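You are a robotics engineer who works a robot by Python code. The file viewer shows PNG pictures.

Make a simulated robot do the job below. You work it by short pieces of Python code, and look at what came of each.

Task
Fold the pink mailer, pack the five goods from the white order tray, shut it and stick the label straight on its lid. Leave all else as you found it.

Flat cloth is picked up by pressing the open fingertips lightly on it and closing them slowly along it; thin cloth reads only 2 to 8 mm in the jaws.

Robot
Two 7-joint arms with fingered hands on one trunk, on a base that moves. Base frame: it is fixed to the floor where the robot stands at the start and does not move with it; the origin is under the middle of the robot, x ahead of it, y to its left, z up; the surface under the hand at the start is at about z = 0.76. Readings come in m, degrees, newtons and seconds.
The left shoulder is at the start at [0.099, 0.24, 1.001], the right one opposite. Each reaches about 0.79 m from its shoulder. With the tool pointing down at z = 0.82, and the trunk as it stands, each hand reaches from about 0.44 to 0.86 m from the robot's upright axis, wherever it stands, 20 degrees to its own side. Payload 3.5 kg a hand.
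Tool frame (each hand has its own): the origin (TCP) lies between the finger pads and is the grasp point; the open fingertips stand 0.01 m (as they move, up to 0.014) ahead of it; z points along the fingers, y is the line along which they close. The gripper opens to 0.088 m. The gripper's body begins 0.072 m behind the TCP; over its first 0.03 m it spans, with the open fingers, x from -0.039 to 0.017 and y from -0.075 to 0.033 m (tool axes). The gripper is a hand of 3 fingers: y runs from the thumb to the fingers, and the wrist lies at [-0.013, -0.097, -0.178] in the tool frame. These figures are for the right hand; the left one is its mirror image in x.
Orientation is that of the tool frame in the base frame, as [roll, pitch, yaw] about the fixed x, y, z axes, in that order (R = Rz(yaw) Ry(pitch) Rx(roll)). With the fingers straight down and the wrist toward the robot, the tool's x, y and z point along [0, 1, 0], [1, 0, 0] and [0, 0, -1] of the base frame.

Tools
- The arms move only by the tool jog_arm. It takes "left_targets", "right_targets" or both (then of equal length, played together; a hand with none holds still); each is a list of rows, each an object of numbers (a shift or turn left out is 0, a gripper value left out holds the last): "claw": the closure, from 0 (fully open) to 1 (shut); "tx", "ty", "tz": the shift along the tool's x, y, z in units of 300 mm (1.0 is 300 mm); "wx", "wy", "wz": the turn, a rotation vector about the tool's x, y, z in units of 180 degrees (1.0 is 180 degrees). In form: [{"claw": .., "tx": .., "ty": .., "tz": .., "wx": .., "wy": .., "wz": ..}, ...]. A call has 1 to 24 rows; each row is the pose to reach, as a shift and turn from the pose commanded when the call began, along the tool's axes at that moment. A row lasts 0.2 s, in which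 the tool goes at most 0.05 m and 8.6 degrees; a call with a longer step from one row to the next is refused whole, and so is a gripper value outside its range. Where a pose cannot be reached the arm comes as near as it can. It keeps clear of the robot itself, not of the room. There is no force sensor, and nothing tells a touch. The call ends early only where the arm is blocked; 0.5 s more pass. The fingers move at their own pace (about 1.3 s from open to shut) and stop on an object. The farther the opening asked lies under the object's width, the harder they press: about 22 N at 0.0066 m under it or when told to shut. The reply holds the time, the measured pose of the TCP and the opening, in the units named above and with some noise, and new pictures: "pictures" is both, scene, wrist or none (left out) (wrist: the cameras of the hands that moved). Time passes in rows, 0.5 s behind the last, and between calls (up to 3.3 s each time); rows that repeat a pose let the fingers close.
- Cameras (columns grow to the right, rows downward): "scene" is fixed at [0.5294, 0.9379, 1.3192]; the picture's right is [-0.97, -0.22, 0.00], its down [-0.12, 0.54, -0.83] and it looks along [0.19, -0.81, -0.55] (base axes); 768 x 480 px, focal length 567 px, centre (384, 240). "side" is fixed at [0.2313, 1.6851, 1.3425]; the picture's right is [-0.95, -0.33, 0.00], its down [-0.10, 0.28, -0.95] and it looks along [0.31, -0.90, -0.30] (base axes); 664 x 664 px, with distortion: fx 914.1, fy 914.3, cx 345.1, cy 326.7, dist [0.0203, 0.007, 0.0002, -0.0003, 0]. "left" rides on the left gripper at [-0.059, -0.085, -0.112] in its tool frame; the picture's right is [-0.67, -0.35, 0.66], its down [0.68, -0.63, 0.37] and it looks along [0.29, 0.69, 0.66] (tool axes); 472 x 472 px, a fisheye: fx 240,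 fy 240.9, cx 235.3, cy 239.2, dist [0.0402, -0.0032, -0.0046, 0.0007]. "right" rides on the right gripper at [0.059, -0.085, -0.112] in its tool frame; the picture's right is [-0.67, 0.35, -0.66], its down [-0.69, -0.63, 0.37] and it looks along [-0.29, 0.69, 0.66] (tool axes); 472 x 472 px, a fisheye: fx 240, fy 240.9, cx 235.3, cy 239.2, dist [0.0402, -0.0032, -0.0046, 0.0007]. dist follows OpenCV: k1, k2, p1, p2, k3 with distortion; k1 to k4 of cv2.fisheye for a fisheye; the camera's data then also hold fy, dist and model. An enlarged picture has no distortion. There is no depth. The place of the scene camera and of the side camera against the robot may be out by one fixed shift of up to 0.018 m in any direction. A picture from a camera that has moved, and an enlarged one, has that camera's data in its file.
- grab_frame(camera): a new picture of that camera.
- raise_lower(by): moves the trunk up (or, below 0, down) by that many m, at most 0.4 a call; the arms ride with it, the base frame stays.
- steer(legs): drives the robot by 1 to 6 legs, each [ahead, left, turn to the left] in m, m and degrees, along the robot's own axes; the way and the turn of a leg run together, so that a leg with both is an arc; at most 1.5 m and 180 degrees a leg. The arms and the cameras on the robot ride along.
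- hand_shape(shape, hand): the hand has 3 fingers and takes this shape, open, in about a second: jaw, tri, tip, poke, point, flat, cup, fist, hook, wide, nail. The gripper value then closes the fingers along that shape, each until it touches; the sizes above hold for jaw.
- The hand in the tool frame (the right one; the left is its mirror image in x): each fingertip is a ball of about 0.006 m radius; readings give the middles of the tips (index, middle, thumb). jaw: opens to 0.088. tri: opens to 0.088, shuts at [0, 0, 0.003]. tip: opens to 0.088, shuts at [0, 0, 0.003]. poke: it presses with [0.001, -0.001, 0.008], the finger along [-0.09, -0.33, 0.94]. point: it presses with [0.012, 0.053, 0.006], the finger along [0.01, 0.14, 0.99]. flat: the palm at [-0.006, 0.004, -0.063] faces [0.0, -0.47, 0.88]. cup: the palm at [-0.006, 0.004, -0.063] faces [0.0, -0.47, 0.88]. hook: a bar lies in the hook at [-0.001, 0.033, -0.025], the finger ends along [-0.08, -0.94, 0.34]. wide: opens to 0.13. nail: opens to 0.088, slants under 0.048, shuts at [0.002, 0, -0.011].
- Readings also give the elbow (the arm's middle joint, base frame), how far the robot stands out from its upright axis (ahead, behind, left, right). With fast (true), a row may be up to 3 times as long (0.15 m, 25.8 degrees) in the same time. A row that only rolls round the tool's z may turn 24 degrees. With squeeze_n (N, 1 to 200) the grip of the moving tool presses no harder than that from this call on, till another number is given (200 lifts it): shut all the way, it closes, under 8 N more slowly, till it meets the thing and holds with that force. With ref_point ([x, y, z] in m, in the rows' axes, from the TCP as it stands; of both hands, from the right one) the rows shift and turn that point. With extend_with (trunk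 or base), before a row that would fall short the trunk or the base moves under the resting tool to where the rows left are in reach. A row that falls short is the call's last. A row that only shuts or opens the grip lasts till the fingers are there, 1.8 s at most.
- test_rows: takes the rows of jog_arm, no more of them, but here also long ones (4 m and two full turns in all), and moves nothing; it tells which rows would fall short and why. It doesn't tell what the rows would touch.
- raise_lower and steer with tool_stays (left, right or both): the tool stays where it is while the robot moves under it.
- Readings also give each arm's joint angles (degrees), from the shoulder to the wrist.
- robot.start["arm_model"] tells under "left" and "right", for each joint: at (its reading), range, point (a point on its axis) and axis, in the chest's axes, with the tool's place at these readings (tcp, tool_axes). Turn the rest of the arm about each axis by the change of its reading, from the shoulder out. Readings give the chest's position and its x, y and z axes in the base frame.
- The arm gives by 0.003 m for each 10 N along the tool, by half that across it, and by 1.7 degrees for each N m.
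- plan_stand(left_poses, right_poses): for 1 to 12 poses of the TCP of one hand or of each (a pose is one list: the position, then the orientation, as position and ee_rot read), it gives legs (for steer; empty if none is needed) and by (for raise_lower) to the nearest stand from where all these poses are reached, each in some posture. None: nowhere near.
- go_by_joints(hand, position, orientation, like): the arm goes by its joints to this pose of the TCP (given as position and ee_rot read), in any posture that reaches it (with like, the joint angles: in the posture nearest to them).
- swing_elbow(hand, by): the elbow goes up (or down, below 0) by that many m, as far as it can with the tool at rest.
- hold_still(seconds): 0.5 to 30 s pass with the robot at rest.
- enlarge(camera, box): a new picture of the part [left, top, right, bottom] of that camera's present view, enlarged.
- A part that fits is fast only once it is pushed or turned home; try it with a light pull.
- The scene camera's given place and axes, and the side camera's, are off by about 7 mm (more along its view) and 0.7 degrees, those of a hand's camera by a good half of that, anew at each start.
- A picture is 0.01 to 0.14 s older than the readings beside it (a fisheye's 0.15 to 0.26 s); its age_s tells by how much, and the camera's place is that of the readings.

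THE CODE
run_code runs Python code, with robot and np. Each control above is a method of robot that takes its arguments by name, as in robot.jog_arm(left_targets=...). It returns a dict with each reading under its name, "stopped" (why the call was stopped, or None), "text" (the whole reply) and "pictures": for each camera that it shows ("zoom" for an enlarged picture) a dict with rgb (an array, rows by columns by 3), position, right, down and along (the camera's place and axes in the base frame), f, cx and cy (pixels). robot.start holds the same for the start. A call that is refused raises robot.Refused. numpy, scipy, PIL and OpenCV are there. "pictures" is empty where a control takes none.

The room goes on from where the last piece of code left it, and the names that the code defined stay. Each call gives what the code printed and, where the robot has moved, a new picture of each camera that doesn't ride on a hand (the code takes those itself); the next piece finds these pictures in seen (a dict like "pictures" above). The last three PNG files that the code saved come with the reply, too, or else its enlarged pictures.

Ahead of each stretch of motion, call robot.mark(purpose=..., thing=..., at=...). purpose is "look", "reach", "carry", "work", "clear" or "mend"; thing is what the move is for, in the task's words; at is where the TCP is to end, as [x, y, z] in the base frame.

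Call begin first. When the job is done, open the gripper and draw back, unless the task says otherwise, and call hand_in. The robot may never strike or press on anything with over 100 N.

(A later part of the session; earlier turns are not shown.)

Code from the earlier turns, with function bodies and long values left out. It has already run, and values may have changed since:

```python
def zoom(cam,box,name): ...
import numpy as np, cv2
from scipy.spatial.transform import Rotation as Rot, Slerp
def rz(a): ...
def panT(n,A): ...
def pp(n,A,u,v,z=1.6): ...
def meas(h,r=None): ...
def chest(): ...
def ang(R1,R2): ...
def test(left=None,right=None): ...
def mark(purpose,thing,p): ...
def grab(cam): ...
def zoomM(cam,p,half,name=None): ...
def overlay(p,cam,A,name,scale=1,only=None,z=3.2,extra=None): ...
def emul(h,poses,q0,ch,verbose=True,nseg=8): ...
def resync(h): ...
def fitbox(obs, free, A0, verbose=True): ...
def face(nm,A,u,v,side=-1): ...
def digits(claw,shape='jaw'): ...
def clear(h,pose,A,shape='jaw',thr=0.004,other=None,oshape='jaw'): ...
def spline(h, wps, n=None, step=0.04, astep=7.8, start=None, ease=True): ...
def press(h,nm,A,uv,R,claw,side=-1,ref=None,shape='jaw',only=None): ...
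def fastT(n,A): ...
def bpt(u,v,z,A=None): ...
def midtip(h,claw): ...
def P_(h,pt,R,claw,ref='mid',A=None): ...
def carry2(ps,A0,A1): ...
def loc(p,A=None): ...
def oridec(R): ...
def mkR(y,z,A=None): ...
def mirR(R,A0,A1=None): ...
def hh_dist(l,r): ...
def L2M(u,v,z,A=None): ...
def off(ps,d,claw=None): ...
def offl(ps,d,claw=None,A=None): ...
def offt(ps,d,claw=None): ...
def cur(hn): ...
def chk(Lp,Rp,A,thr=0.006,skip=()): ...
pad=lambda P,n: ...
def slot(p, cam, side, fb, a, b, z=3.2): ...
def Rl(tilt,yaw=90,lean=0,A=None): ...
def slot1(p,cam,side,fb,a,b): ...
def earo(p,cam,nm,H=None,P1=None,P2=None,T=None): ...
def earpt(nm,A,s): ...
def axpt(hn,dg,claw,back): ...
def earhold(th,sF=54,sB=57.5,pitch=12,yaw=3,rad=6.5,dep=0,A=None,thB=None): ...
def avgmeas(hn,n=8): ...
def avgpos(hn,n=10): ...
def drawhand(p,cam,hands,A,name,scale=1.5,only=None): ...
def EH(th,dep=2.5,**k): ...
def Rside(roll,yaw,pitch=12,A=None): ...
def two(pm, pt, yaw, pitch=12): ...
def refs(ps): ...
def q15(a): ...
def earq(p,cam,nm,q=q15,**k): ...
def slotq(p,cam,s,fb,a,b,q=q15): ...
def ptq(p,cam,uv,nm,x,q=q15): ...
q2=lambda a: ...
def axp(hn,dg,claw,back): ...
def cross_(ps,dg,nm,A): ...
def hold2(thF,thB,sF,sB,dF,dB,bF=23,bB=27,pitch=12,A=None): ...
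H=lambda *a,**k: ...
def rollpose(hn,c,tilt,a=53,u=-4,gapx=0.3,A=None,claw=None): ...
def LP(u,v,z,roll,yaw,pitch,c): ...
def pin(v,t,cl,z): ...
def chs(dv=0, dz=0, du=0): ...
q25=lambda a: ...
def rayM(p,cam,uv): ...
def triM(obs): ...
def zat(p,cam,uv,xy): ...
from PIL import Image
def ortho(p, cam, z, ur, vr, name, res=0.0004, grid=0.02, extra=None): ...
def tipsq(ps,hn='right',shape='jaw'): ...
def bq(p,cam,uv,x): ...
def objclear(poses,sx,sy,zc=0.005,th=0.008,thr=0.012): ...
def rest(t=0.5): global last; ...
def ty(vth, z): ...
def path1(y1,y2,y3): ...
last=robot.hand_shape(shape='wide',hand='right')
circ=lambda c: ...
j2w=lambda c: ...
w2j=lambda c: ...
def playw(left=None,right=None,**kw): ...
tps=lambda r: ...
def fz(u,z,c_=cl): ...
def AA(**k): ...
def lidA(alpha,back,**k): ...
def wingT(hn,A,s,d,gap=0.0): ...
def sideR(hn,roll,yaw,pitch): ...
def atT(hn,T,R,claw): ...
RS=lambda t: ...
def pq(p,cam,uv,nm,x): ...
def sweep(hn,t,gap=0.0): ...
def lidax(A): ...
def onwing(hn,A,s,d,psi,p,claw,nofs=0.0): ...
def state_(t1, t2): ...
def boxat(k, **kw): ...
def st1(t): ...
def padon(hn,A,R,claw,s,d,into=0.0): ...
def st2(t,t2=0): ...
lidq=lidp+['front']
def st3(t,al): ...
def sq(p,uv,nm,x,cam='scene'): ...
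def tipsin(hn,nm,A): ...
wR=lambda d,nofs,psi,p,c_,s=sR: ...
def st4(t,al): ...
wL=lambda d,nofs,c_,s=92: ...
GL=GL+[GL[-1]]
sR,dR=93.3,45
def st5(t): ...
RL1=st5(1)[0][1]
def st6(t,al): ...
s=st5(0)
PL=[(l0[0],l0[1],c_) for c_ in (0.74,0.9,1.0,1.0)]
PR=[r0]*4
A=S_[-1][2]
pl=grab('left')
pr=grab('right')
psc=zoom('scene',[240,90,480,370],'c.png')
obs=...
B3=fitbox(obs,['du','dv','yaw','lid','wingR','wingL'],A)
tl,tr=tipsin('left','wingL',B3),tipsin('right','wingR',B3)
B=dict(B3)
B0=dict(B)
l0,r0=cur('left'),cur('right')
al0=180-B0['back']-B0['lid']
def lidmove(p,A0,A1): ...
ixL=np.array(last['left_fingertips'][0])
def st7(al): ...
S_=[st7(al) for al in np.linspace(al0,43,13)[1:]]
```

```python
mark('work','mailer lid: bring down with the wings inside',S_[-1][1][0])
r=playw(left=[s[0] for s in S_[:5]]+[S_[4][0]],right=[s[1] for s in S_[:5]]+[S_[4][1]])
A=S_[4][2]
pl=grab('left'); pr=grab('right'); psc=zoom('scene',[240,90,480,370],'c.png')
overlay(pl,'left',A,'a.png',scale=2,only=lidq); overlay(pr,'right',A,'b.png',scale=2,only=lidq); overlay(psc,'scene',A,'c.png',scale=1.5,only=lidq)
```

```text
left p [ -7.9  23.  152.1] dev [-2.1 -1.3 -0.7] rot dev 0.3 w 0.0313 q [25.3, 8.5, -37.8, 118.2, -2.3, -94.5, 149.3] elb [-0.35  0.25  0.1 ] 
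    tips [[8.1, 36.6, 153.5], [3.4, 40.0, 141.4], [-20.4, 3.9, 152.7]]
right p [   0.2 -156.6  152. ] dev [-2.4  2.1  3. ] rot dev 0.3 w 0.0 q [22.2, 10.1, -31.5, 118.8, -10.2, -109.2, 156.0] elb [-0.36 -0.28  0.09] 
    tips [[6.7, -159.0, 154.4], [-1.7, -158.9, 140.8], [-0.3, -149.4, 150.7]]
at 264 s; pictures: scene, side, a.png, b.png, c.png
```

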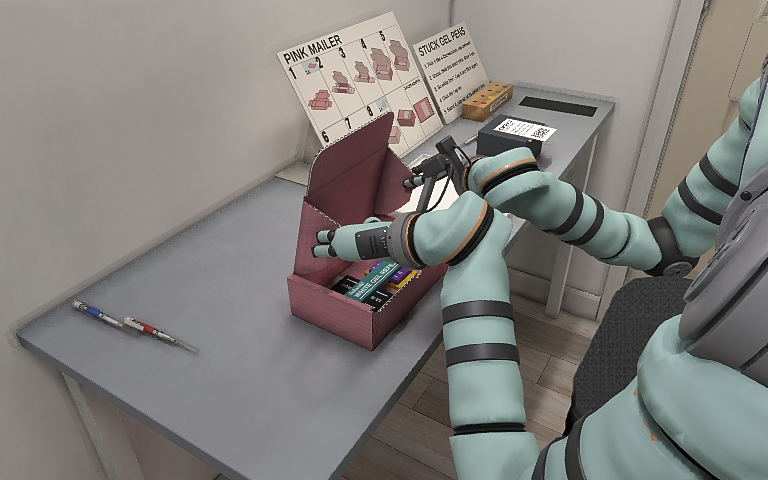

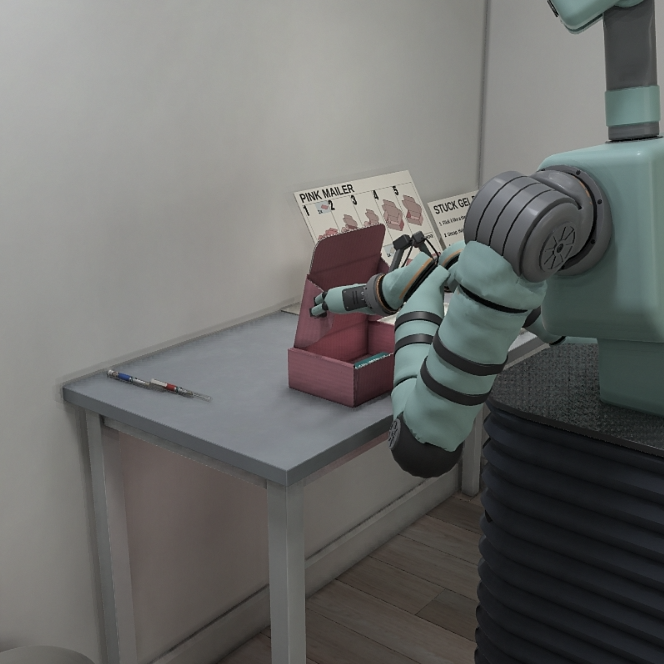

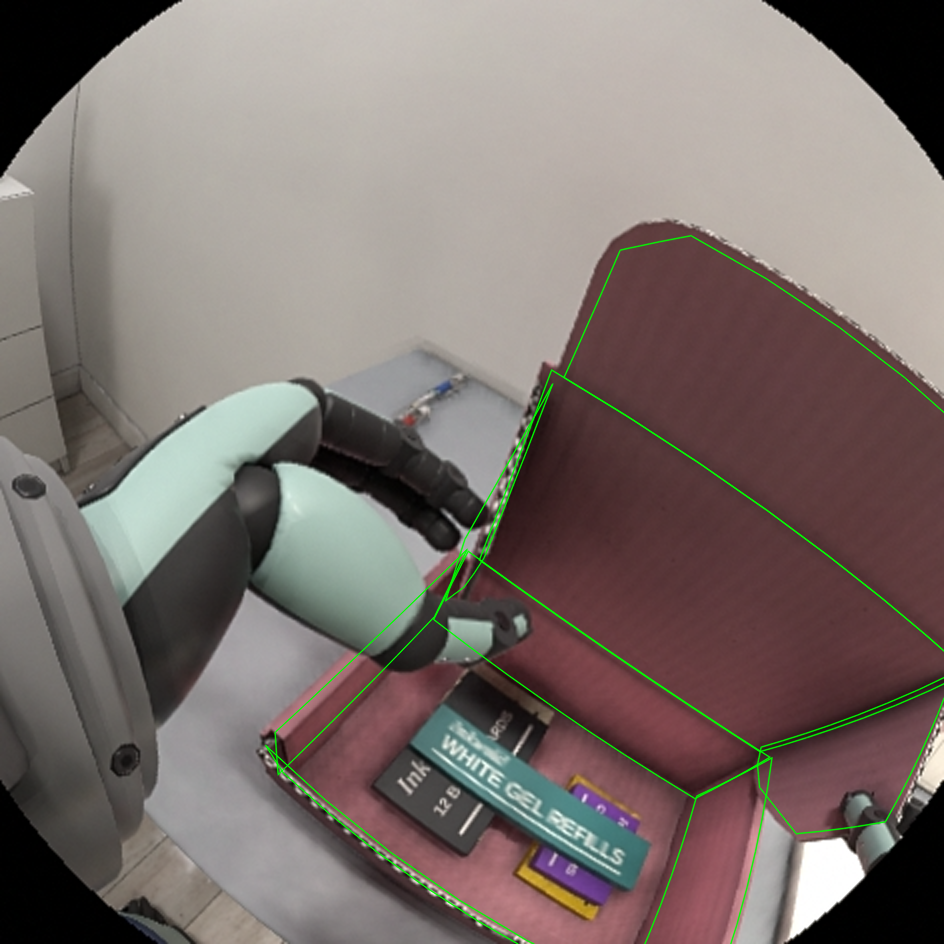

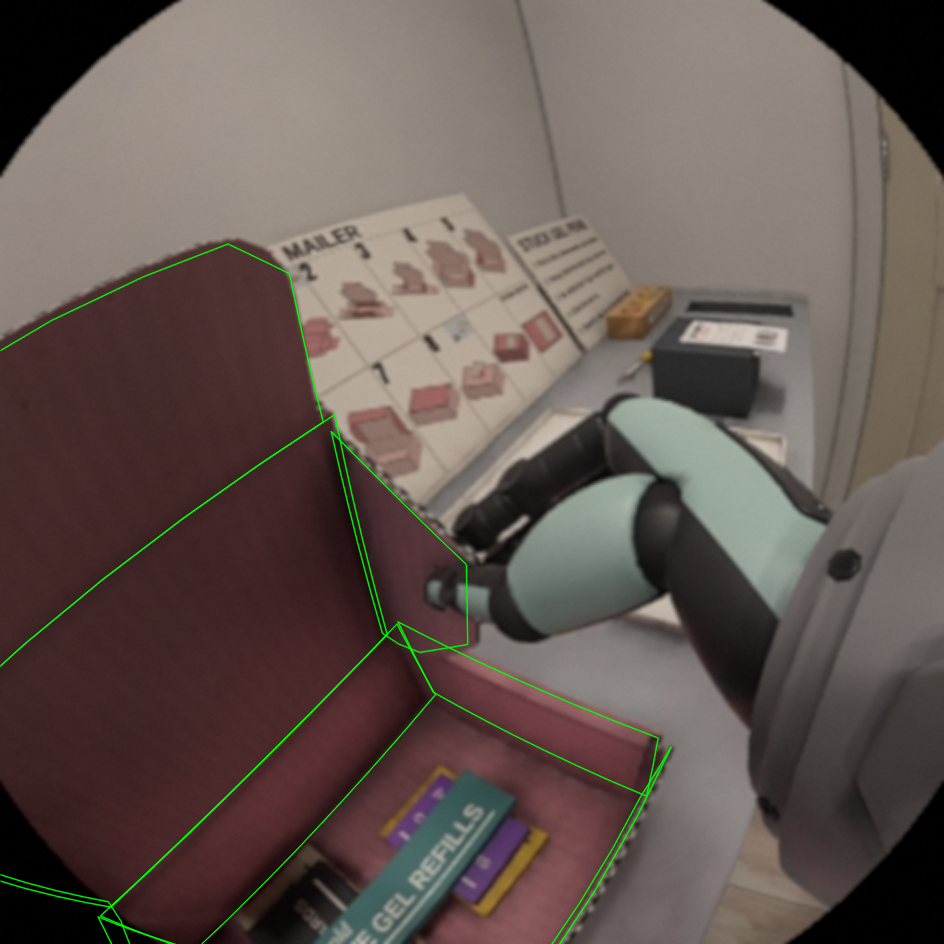

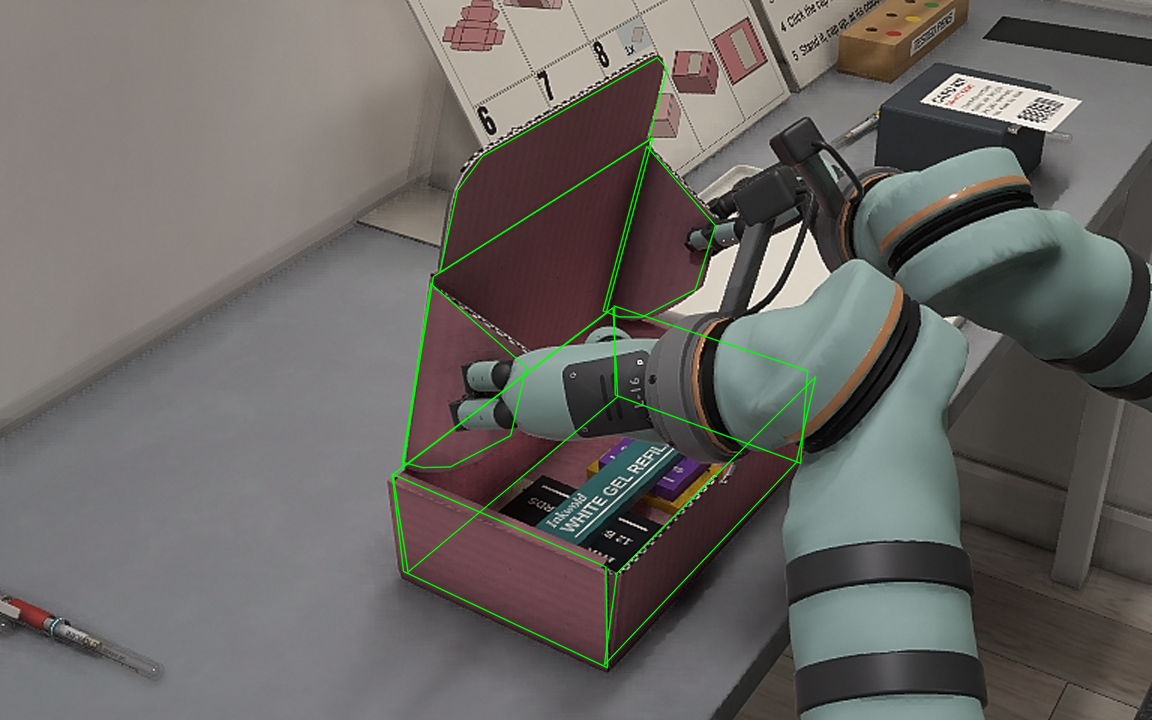

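```python
z1=zoomM('left',bpt(55,-100,76,A),45,'a.png'); z2=zoomM('right',bpt(55,-100,76,A),45,'b.png'); z3=zoomM('scene',bpt(55,100,76,A),45,'c.png')
for z_,n_,cam in ((z1,'a.png','left'),(z2,'b.png','right')):
    Image.fromarray(np.clip(z_['rgb'].astype(float)*1.5,0,255).astype(np.uint8)).resize((800,800),Image.BICUBIC).save(n_)
```

```text
at 264 s; pictures: c.png, a.png, b.png
```

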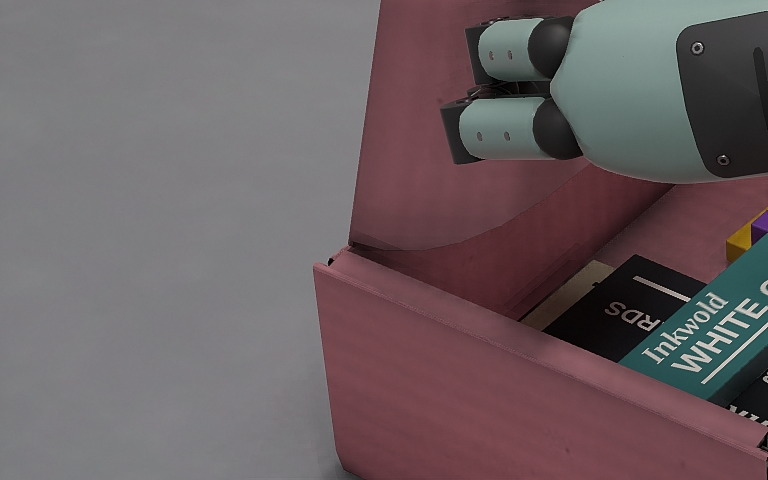

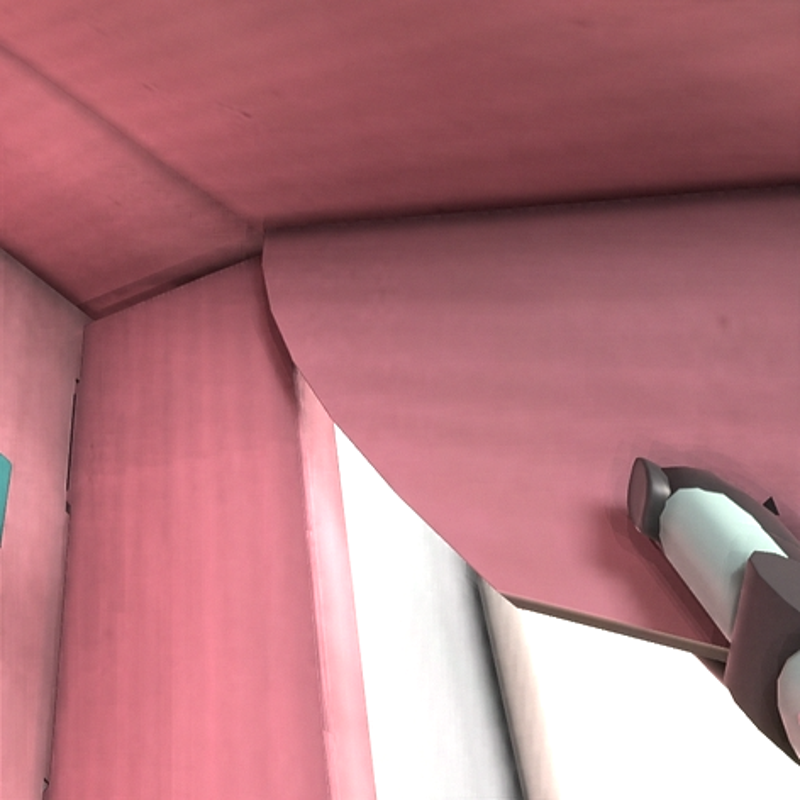

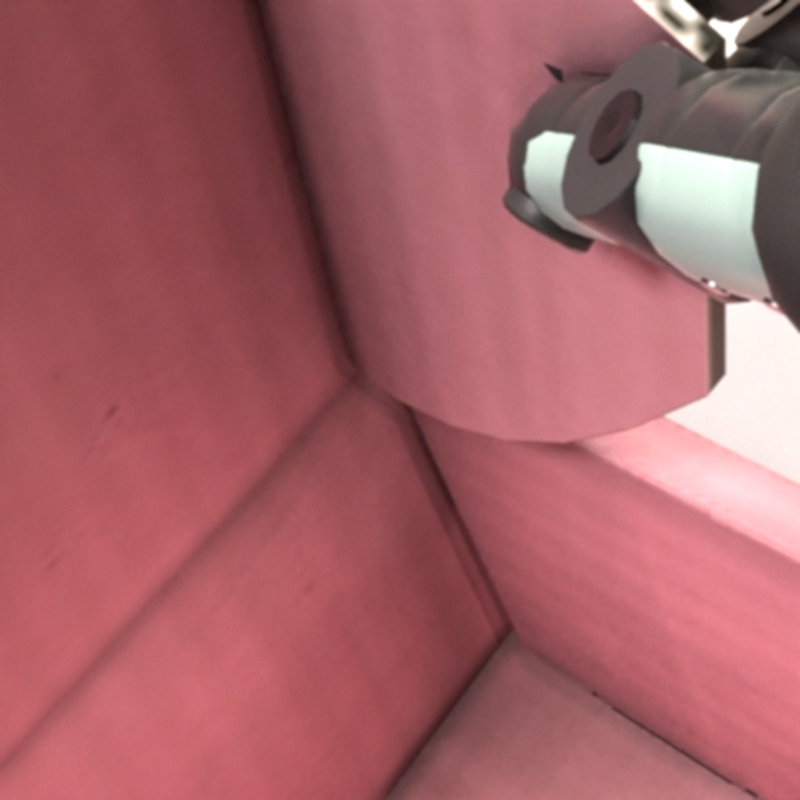

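```python
r=playw(left=[s[0] for s in S_[5:]]+[S_[-1][0]],right=[s[1] for s in S_[5:]]+[S_[-1][1]])
A=S_[-1][2]
pl=grab('left'); pr=grab('right'); psc=zoom('scene',[240,90,480,370],'c.png')
overlay(pl,'left',A,'a.png',scale=2,only=lidq); overlay(pr,'right',A,'b.png',scale=2,only=lidq); overlay(psc,'scene',A,'c.png',scale=1.5,only=lidq)
```

```text
left p [-43.1  23.8 106.6] dev [-0.9 -0.4 -0.8] rot dev 0.3 w 0.0315 q [18.3, 11.8, -44.3, 118.5, -10.3, -89.8, 154.8] elb [-0.39  0.26  0.09] 
    tips [[-26.6, 37.4, 108.4], [-31.8, 40.9, 95.9], [-55.6, 4.7, 107.2]]
right p [ -28.6 -156.4   99.8] dev [0.5 2.3 1. ] rot dev 0.4 w 0.0 q [10.5, 10.6, -38.8, 109.1, -44.2, -90.4, 172.8] elb [-0.43 -0.28  0.08] 
    tips [[-23.1, -158.8, 104.1], [-27.4, -159.4, 88.7], [-28.3, -149.3, 98.0]]
at 266 s; pictures: scene, side, a.png, b.png, c.png
```

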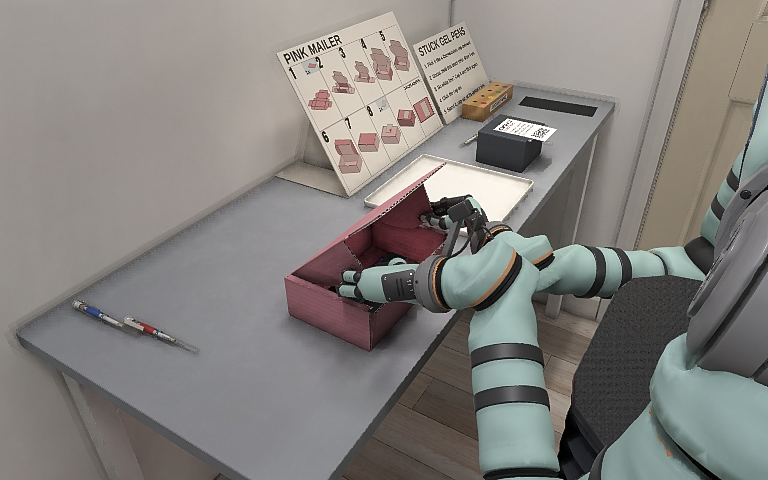

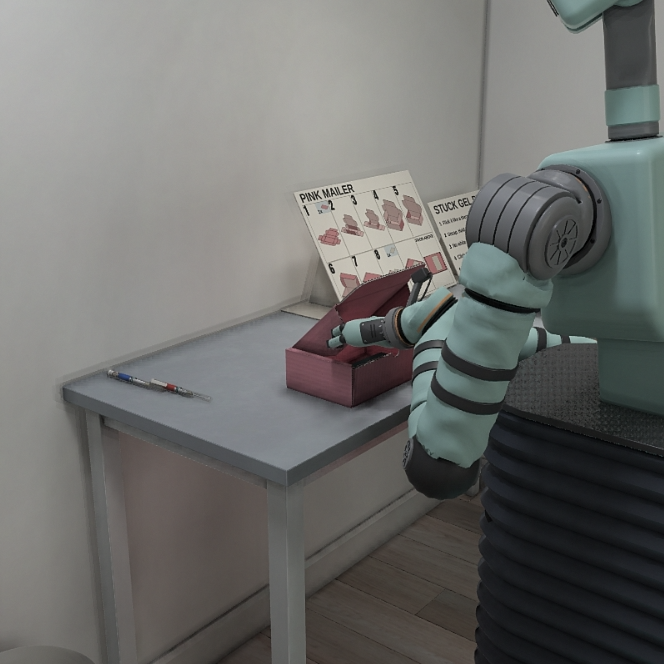

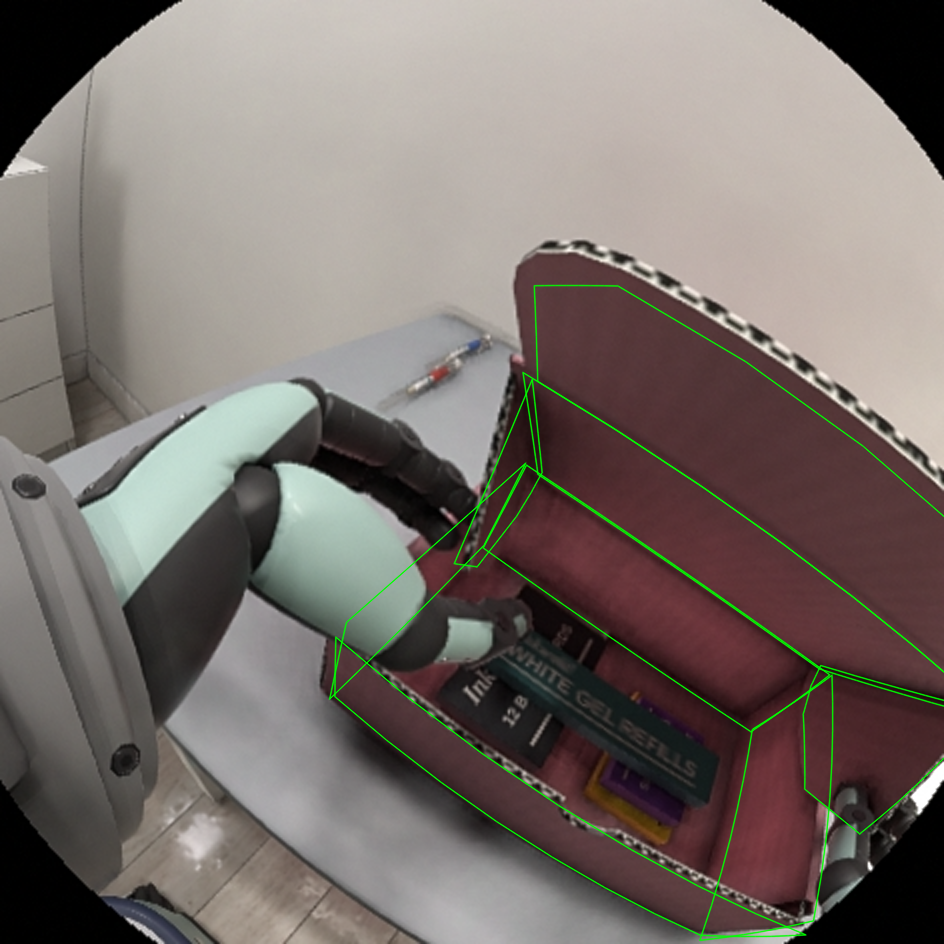

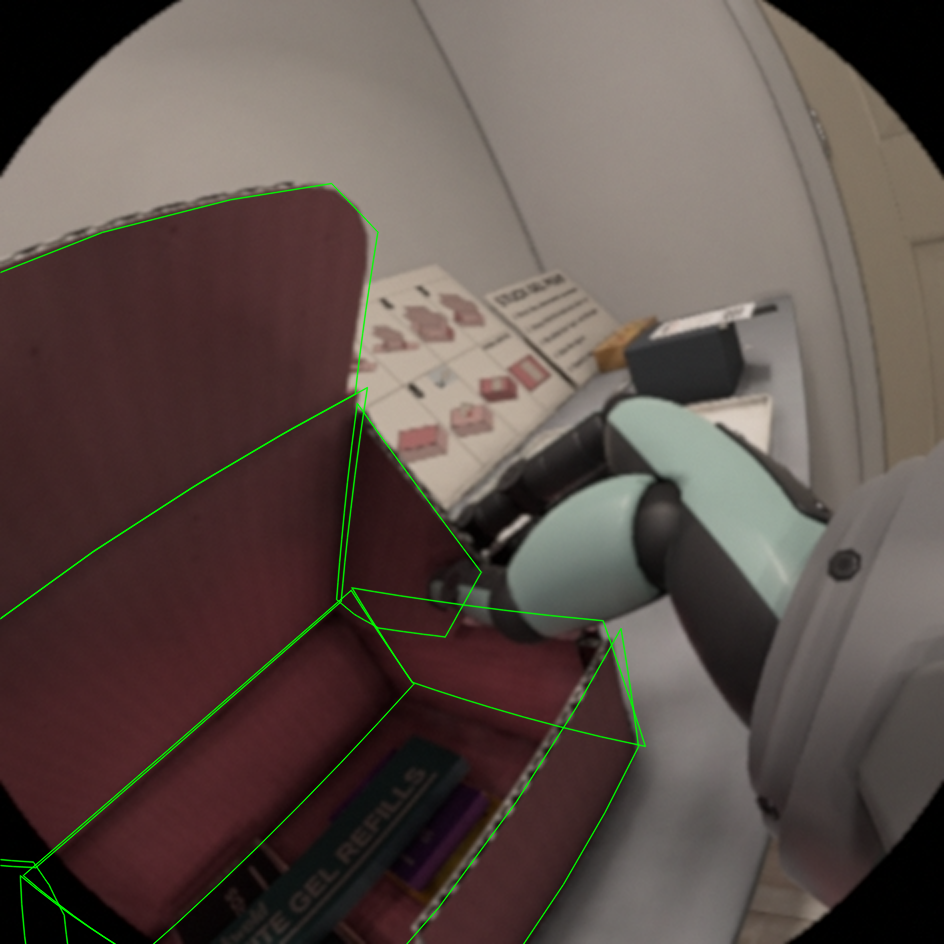

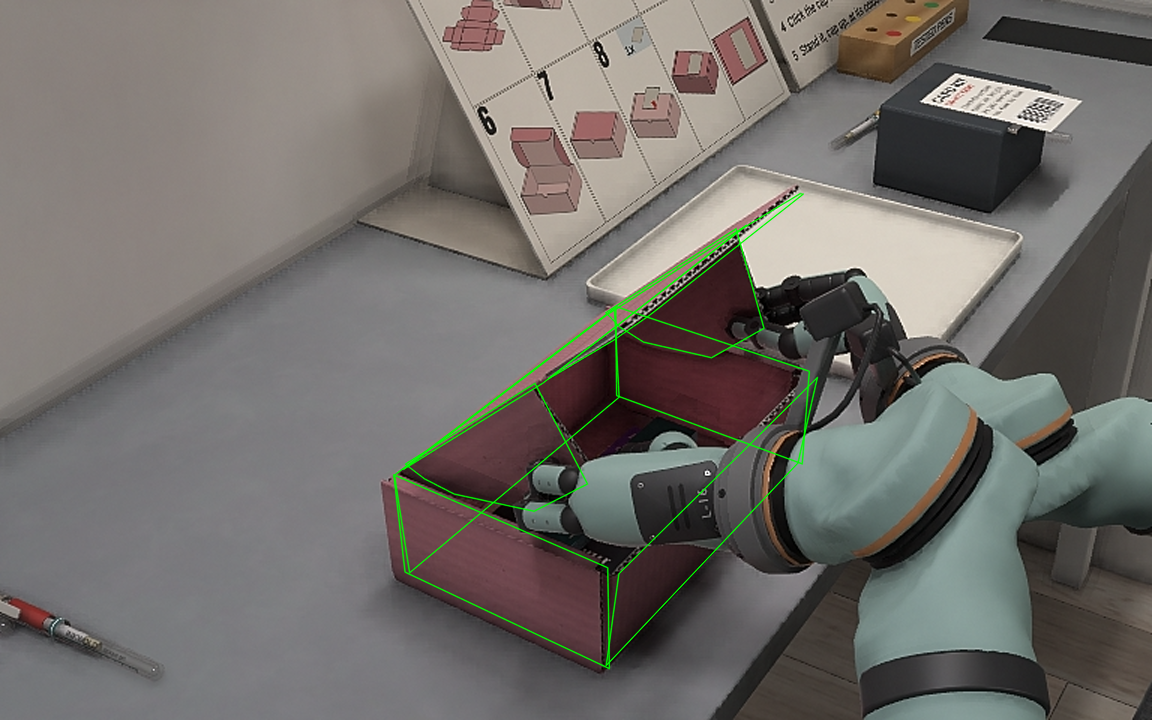

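```python
zs=zoom('side',[260,240,440,420],'a.png'); Image.fromarray(zs['rgb']).resize((996,996),Image.BICUBIC).save('a.png')
obs=pq(pl,'left',(516,357),'lid',(275.5,100,1.6))+pq(pl,'left',(806,922),'front',(-138.5,-108,1.6))\
 +pq(pr,'right',(352,386),'lid',(275.5,-100,3.2))+pq(pr,'right',(611,634),'front',(-138.5,-108,1.6))+pq(pr,'right',(639,745),'base',(-71,-112,0))\
 +sq(psc,(394,578),'base',(71,112,0))+sq(psc,(601,671),'base',(-71,112,0))+sq(psc,(540,379),'lid',(275.5,100,1.6))+sq(psc,(797,187),'tuck',(338,-77,1.6))
B3=fitbox(obs,['du','dv','yaw','lid'],AA(back=86,lid=49,wingL=100,wingR=92))
overlay(zs,'side',B3,'a.png',scale=1.5,only=lidq); overlay(psc,'scene',B3,'c.png',scale=1.5,only=lidq); overlay(pr,'right',B3,'b.png',scale=2,only=lidq)
```

```text
{'du': 2.5, 'dv': -57.6, 'yaw': 1.1, 'front': 82.7, 'eFL': 90, 'eFR': 90, 'back': 86, 'dz': 0, 'pitch': 0, 'lid': 50.9, 'eBL': 90, 'wingR': 92, 'wingL': 100, 'eBR': 90, 'sideR': 90, 'spineR': 90, 'rollR': 90, 'sideL': 90, 'spineL': 90, 'rollL': 90, 'tuck': 1} [ 3.3  2.5 -1.1  3.5 -0.3  3.9  1.  -1.5 -0.2 -1.   1.9  1.6  2.   3.  -4.   1.1 -3.9  1.8]
at 266 s; pictures: a.png, c.png, b.png
```

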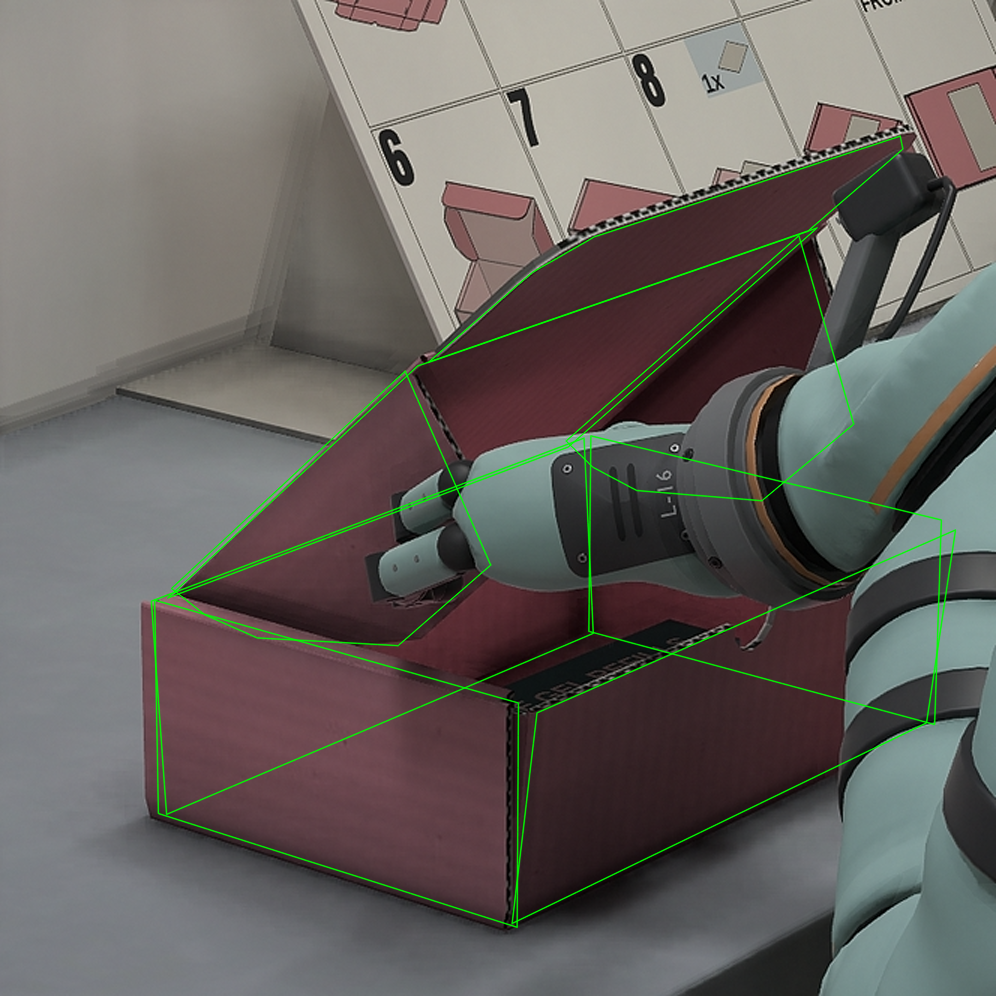

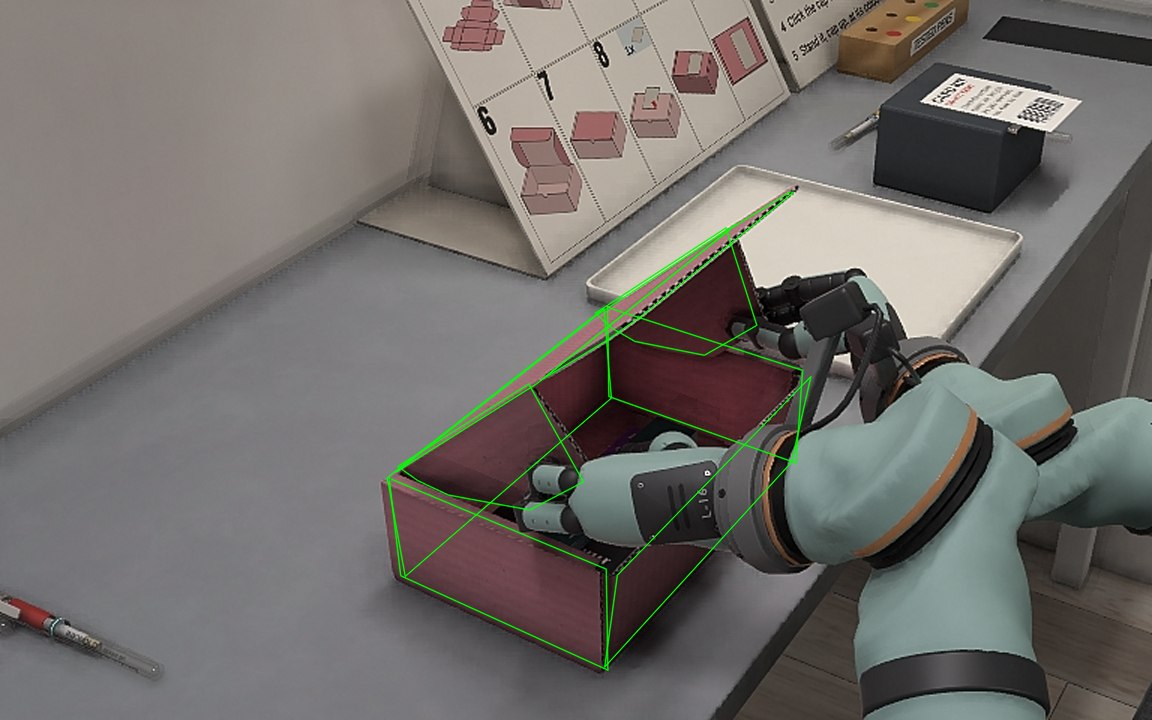

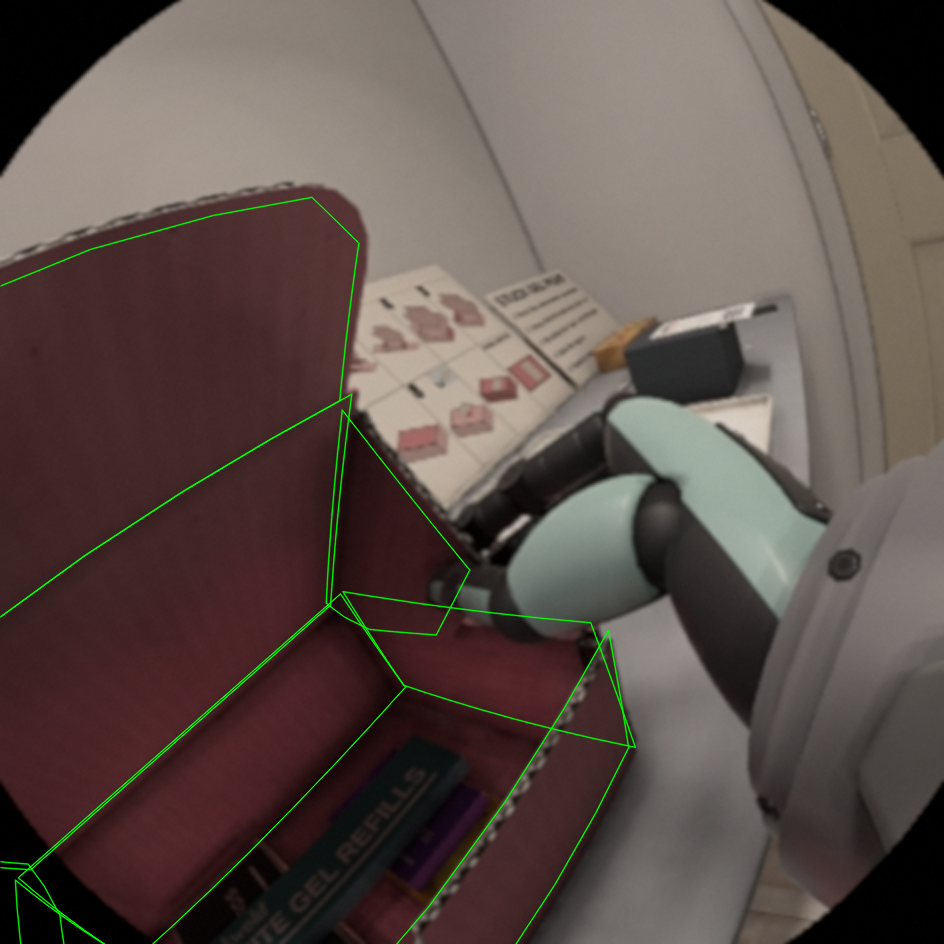

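```python
obs2=obs+sq(zs,(149,814),'base',(71,112,0),'side')+sq(zs,(509,929),'base',(-71,112,0),'side')+sq(zs,(424,357),'lid',(275.5,100,1.6),'side')+sq(zs,(905,127),'tuck',(338,-77,1.6),'side')+sq(zs,(180,591),'lid',(139,100,1.6),'side')+sq(zs,(520,711),'front',(-138.5,108,1.6),'side')
B3=fitbox(obs2,['du','dv','yaw','lid','back','front','tuck'],B3)
overlay(zs,'side',B3,'a.png',scale=1.5,only=lidq)
B=dict(B3); B0=dict(B); al0=180-B['back']-B['lid']; print(al0, np.round(loc(pp('lid',B,139,0,1.6)),1), np.round(loc(pp('front',B,-138.5,0,3.2)),1))
```

```text
{'du': 3.0, 'dv': -58.0, 'yaw': 0.3, 'front': 85.7, 'eFL': 90, 'eFR': 90, 'back': 91.1, 'dz': 0, 'pitch': 0, 'lid': 44.9, 'eBL': 90, 'wingR': 92, 'wingL': 100, 'eBR': 90, 'sideR': 90, 'spineR': 90, 'rollR': 90, 'sideL': 90, 'spineL': 90, 'rollL': 90, 'tuck': 0.6} [ 2.4  1.1 -0.5  0.2  3.4 -0.8 -3.4 -1.6  0.6 -0.3  1.2 -0.  -0.3  2.4 -0.9  0.3  0.5  0.1  0.3  2.7 -3.7  3.3 -1.6 -0.   1.5 -1.3 -1.5  2.4  3.1 -1. ]
44.00000000000001 [68.7 -0.  70.6] [-73.5   0.   70. ]
at 266 s; pictures: a.png
```

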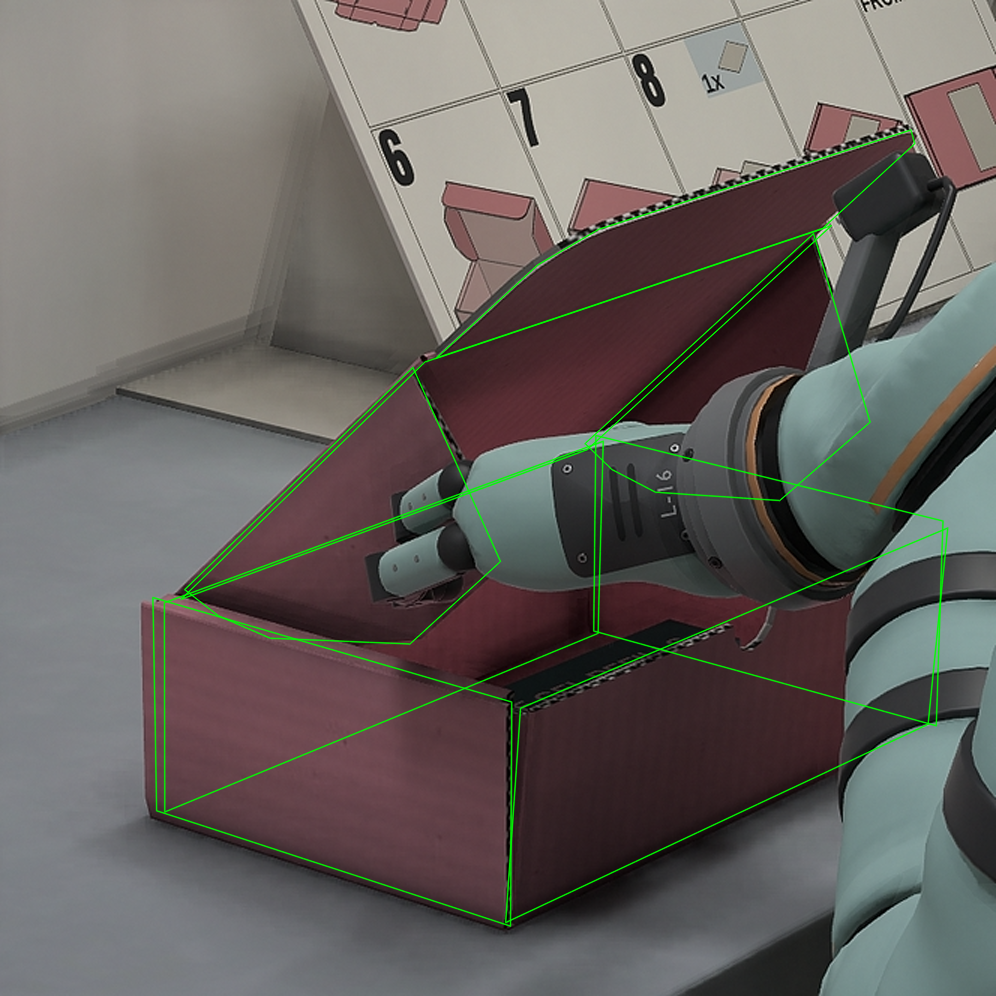

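```python
resync('left'); resync('right'); l0,r0=cur('left'),cur('right'); ch=chest(); qR=np.array(last['right_joint angles']); qL=np.array(last['left_joint angles'])
def span(hn,T,F,zdes):
    # pose with the thumb tip at T and the mean of the two finger tips at F
    sg=np.array([-1,1,1]) if hn=='left' else np.ones(3); dist=np.linalg.norm(F-T)
    tf=lambda c_:(np.array(digits(c_)['th'][3])*sg/1000,(np.array(digits(c_)['ix'][3])+digits(c_)['mid'][3])/2*sg/1000)
    cs=np.linspace(0,1,101); c_=float(np.interp(-dist,[-np.linalg.norm(tf(x)[1]-tf(x)[0]) for x in cs],cs)); t,f=tf(c_)
    def fr(y,z):
        y=y/np.linalg.norm(y); z=z-y*(y@z); z=z/np.linalg.norm(z); return np.array([np.cross(y,z),y,z]).T
    R=fr(F-T,np.array(zdes,float))@fr(f-t,np.array([0,0,1.])).T
    return (T-R@t,R,c_)
def Lhold(A,gap=0.0,uF=83,s=62):
    Tp,n=face('lid',A,139+s,84,side=-1)
    return span('left',Tp+n*(0.0062+gap),bpt(uF,84,50,A),rz(A['yaw'])@np.array([0.05,-1,-0.2]))
hL=Lhold(B0); hL5=Lhold(B0,0.006,87)
sl=Slerp([0,1],Rot.from_matrix([l0[1],hL[1]])); RS=lambda t: sl(t).as_matrix()
GL=spline('left',[offl(l0,(-12,10,2)),(bpt(-58,140,112),RS(0.15),0.6),(bpt(0,172,108),RS(0.6),0.35),offl(hL5,(-4,50,8)),hL5],step=0.04)+[hL]
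print(len(GL),hL[2]); chk(GL,None,B0,thr=0.012)
print([hh_dist(p_,r0)[0] for p_ in GL[:5]])
emul('left',GL[1::2]+[Lhold(lidA(20,88))],qL,ch)
t=test(left=GL+[Lhold(lidA(20,88))]); print(clear('left',Lhold(lidA(20,88)),lidA(20,88),thr=0.025))
```

```text
11 0.13914126767059667
0 L [-58 118 111]  | R [-32 -98 100] wingR:ix_tip -4 | 
1 L [-57 146 112]  | R [-32 -98 100]  | 
2 L [-45 159 111]  | R [-32 -98 100]  | 
3 L [-26 168 110]  | R [-32 -98 100]  | 
4 L [ -6 172 109]  | R [-32 -98 100]  | 
5 L [ 12 170 106]  | R [-32 -98 100]  | 
6 L [ 33 162 103]  | R [-32 -98 100]  | 
7 L [ 50 148  99]  | R [-32 -98 100]  | 
8 L [ 59 129  94] sideL:mid_tip 11 | R [-32 -98 100]  | 
9 L [61 86 87] back:mid_tip 5 lid:th_prox 6 eBL:mid_midl 9 wingL:th_prox 8 sideL:mid_midl 7 | R [-32 -98 100]  | 
10 L [57 86 85] back:mid_tip 1 lid:th_prox 0 eBL:mid_midl 6 wingL:th_prox 2 sideL:mid_midl 4 rollL:mid_midl 9 | R [-32 -98 100]  | 
[88, 134, 153, 168, 182]
     [-0.055  0.087  0.112] err 0.000 marg 16 [  5.   8. -21. 128.  12. -76. 123.] elbow [-0.46  0.26  0.08]
     [-0.024  0.109  0.11 ] err 0.000 marg 16 [ 13.  17. -11. 121.  43. -77. 118.] elbow [-0.41  0.31  0.09]
     [0.015 0.112 0.106] err 0.000 marg 25 [ 23.  28. -12. 105.  69. -70. 113.] elbow [-0.35  0.35  0.12]
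     [0.053 0.09  0.099] err 0.000 marg 42 [ 36.  31. -20.  83.  95. -66. 100.] elbow [-0.29  0.36  0.16]
     [0.064 0.028 0.087] err 0.000 marg 49 [ 43.  26. -27.  73.  98. -61.  97.] elbow [-0.26  0.32  0.17]
     [0.053 0.028 0.075] err 0.000 marg 49 [ 38.  26. -27.  77.  94. -49.  76.] elbow [-0.28  0.32  0.15]
every row is in reach
left fingertips at the last pose, as now bent (base frame): [[0.788, 0.317, 0.828], [0.781, 0.321, 0.817], [0.753, 0.331, 0.849]]
{'ix_prox/back': 13, 'ix_midl/back': 11, 'ix_tip/back': 7, 'mid_prox/back': 12, 'mid_midl/back': 4, 'mid_tip/back': 0, 'ix_prox/lid': 21, 'ix_midl/lid': 17, 'ix_tip/lid': 14, 'mid_midl/lid': 23, 'mid_tip/lid': 20, 'th_prox/lid': 1, 'th_tip/lid': 0, 'ix_prox/eBL': 14, 'ix_midl/eBL': 13, 'ix_tip/eBL': 18, 'mid_prox/eBL': 13, 'mid_midl/eBL': 7, 'mid_tip/eBL': 12, 'ix_prox/wingL': 22, 'ix_midl/wingL': 19, 'ix_tip/wingL': 20, 'mid_midl/wingL': 22, 'mid_tip/wingL': 21, 'th_prox/wingL': 2, 'th_tip/wingL': 4, 'ix_prox/sideL': 14, 'ix_midl/sideL': 14, 'ix_tip/sideL': 20, 'mid_prox/sideL': 11, 'mid_midl/sideL': 8, 'mid_tip/sideL': 15, 'th_prox/sideL': 20, 'ix_prox/spineL': 19, 'ix_midl/spineL': 20, 'ix_tip/spineL': 23, 'th_prox/spineL': 19, 'th_tip/spineL': 22, 'ix_prox/rollL': 20, 'ix_midl/rollL': 18, 'ix_tip/rollL': 20, 'mid_prox/rollL': 19, 'mid_midl/rollL': 12, 'mid_tip/rollL': 14, 'th_prox/rollL': 20, 'th_tip/rollL': 23}
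at 266 s; pictures: scene, side
```

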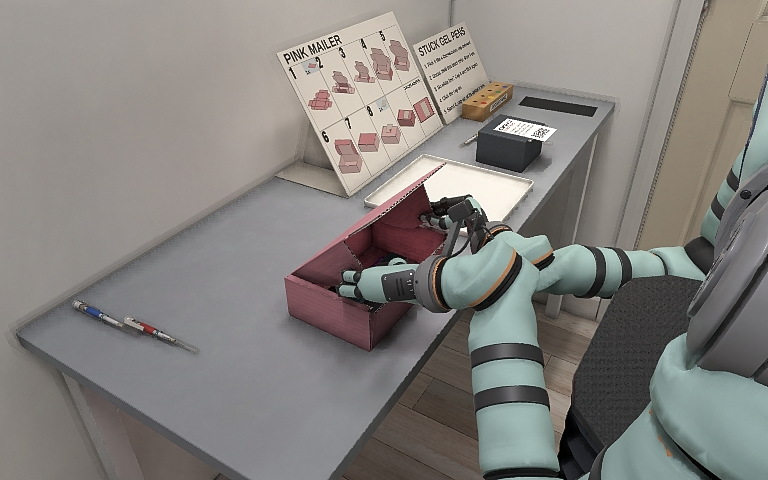

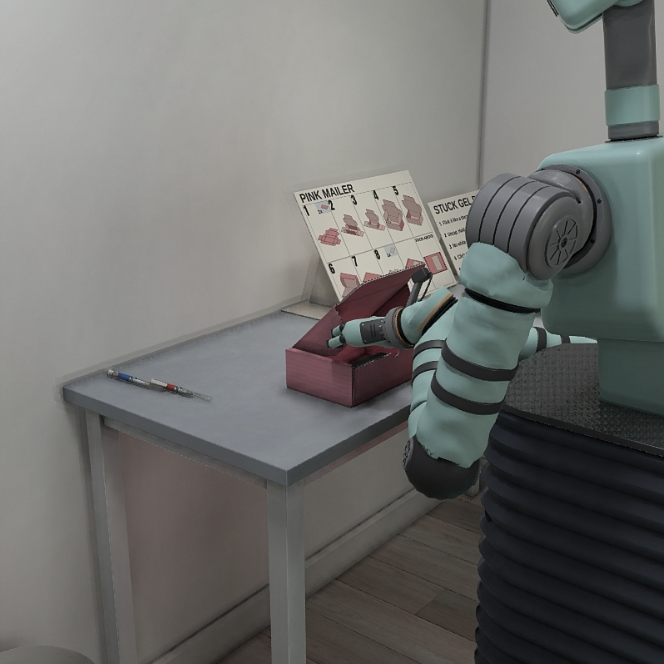

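```python
GL=[offl(l0,(-8,12,1))]
GL+=spline('left',[(bpt(-60,135,112),RS(0.12),0.6),(bpt(0,172,108),RS(0.6),0.35),offl(hL5,(-4,50,8)),offl(hL5,(0,12,2))],step=0.04,start=GL[0])+[hL5,hL5]
mark('reach','mailer: backstop and lid',hL[0])
r=playw(left=GL)
pl=grab('left'); psc=zoom('scene',[240,140,480,370],'c.png'); zs=zoom('side',[240,260,420,420],'b.png')
overlay(pl,'left',B0,'a.png',scale=2,only=lidq); drawhand(psc,'scene',[('left',(meas('left')[0],meas('left')[1],hL5[2]))],B0,'c.png',only=lidq); drawhand(zs,'side',[('left',(meas('left')[0],meas('left')[1],hL5[2]))],B0,'b.png',only=lidq)
```

```text
left p [66.3 28.3 86.7] dev [ 2.3  0.2 -0.6] rot dev 0.3 w 0.0803 q [44.2, 28.7, -30.9, 74.6, 99.9, -58.0, 97.7] elb [-0.25  0.33  0.18] 
    tips [[95.6, 24.6, 56.4], [85.8, 25.3, 45.4], [38.6, 24.4, 123.0]]
right p [ -28.9 -155.1   99.5] dev [-0.3  1.3 -0.3] rot dev 0.1 w 0.0 q [10.4, 10.6, -38.9, 109.3, -44.1, -90.4, 172.6] elb [-0.43 -0.28  0.08] 
    tips [[-23.4, -157.5, 103.8], [-27.7, -158.1, 88.4], [-28.1, -148.5, 95.8]]
at 269 s; pictures: scene, side, a.png, c.png, b.png
```

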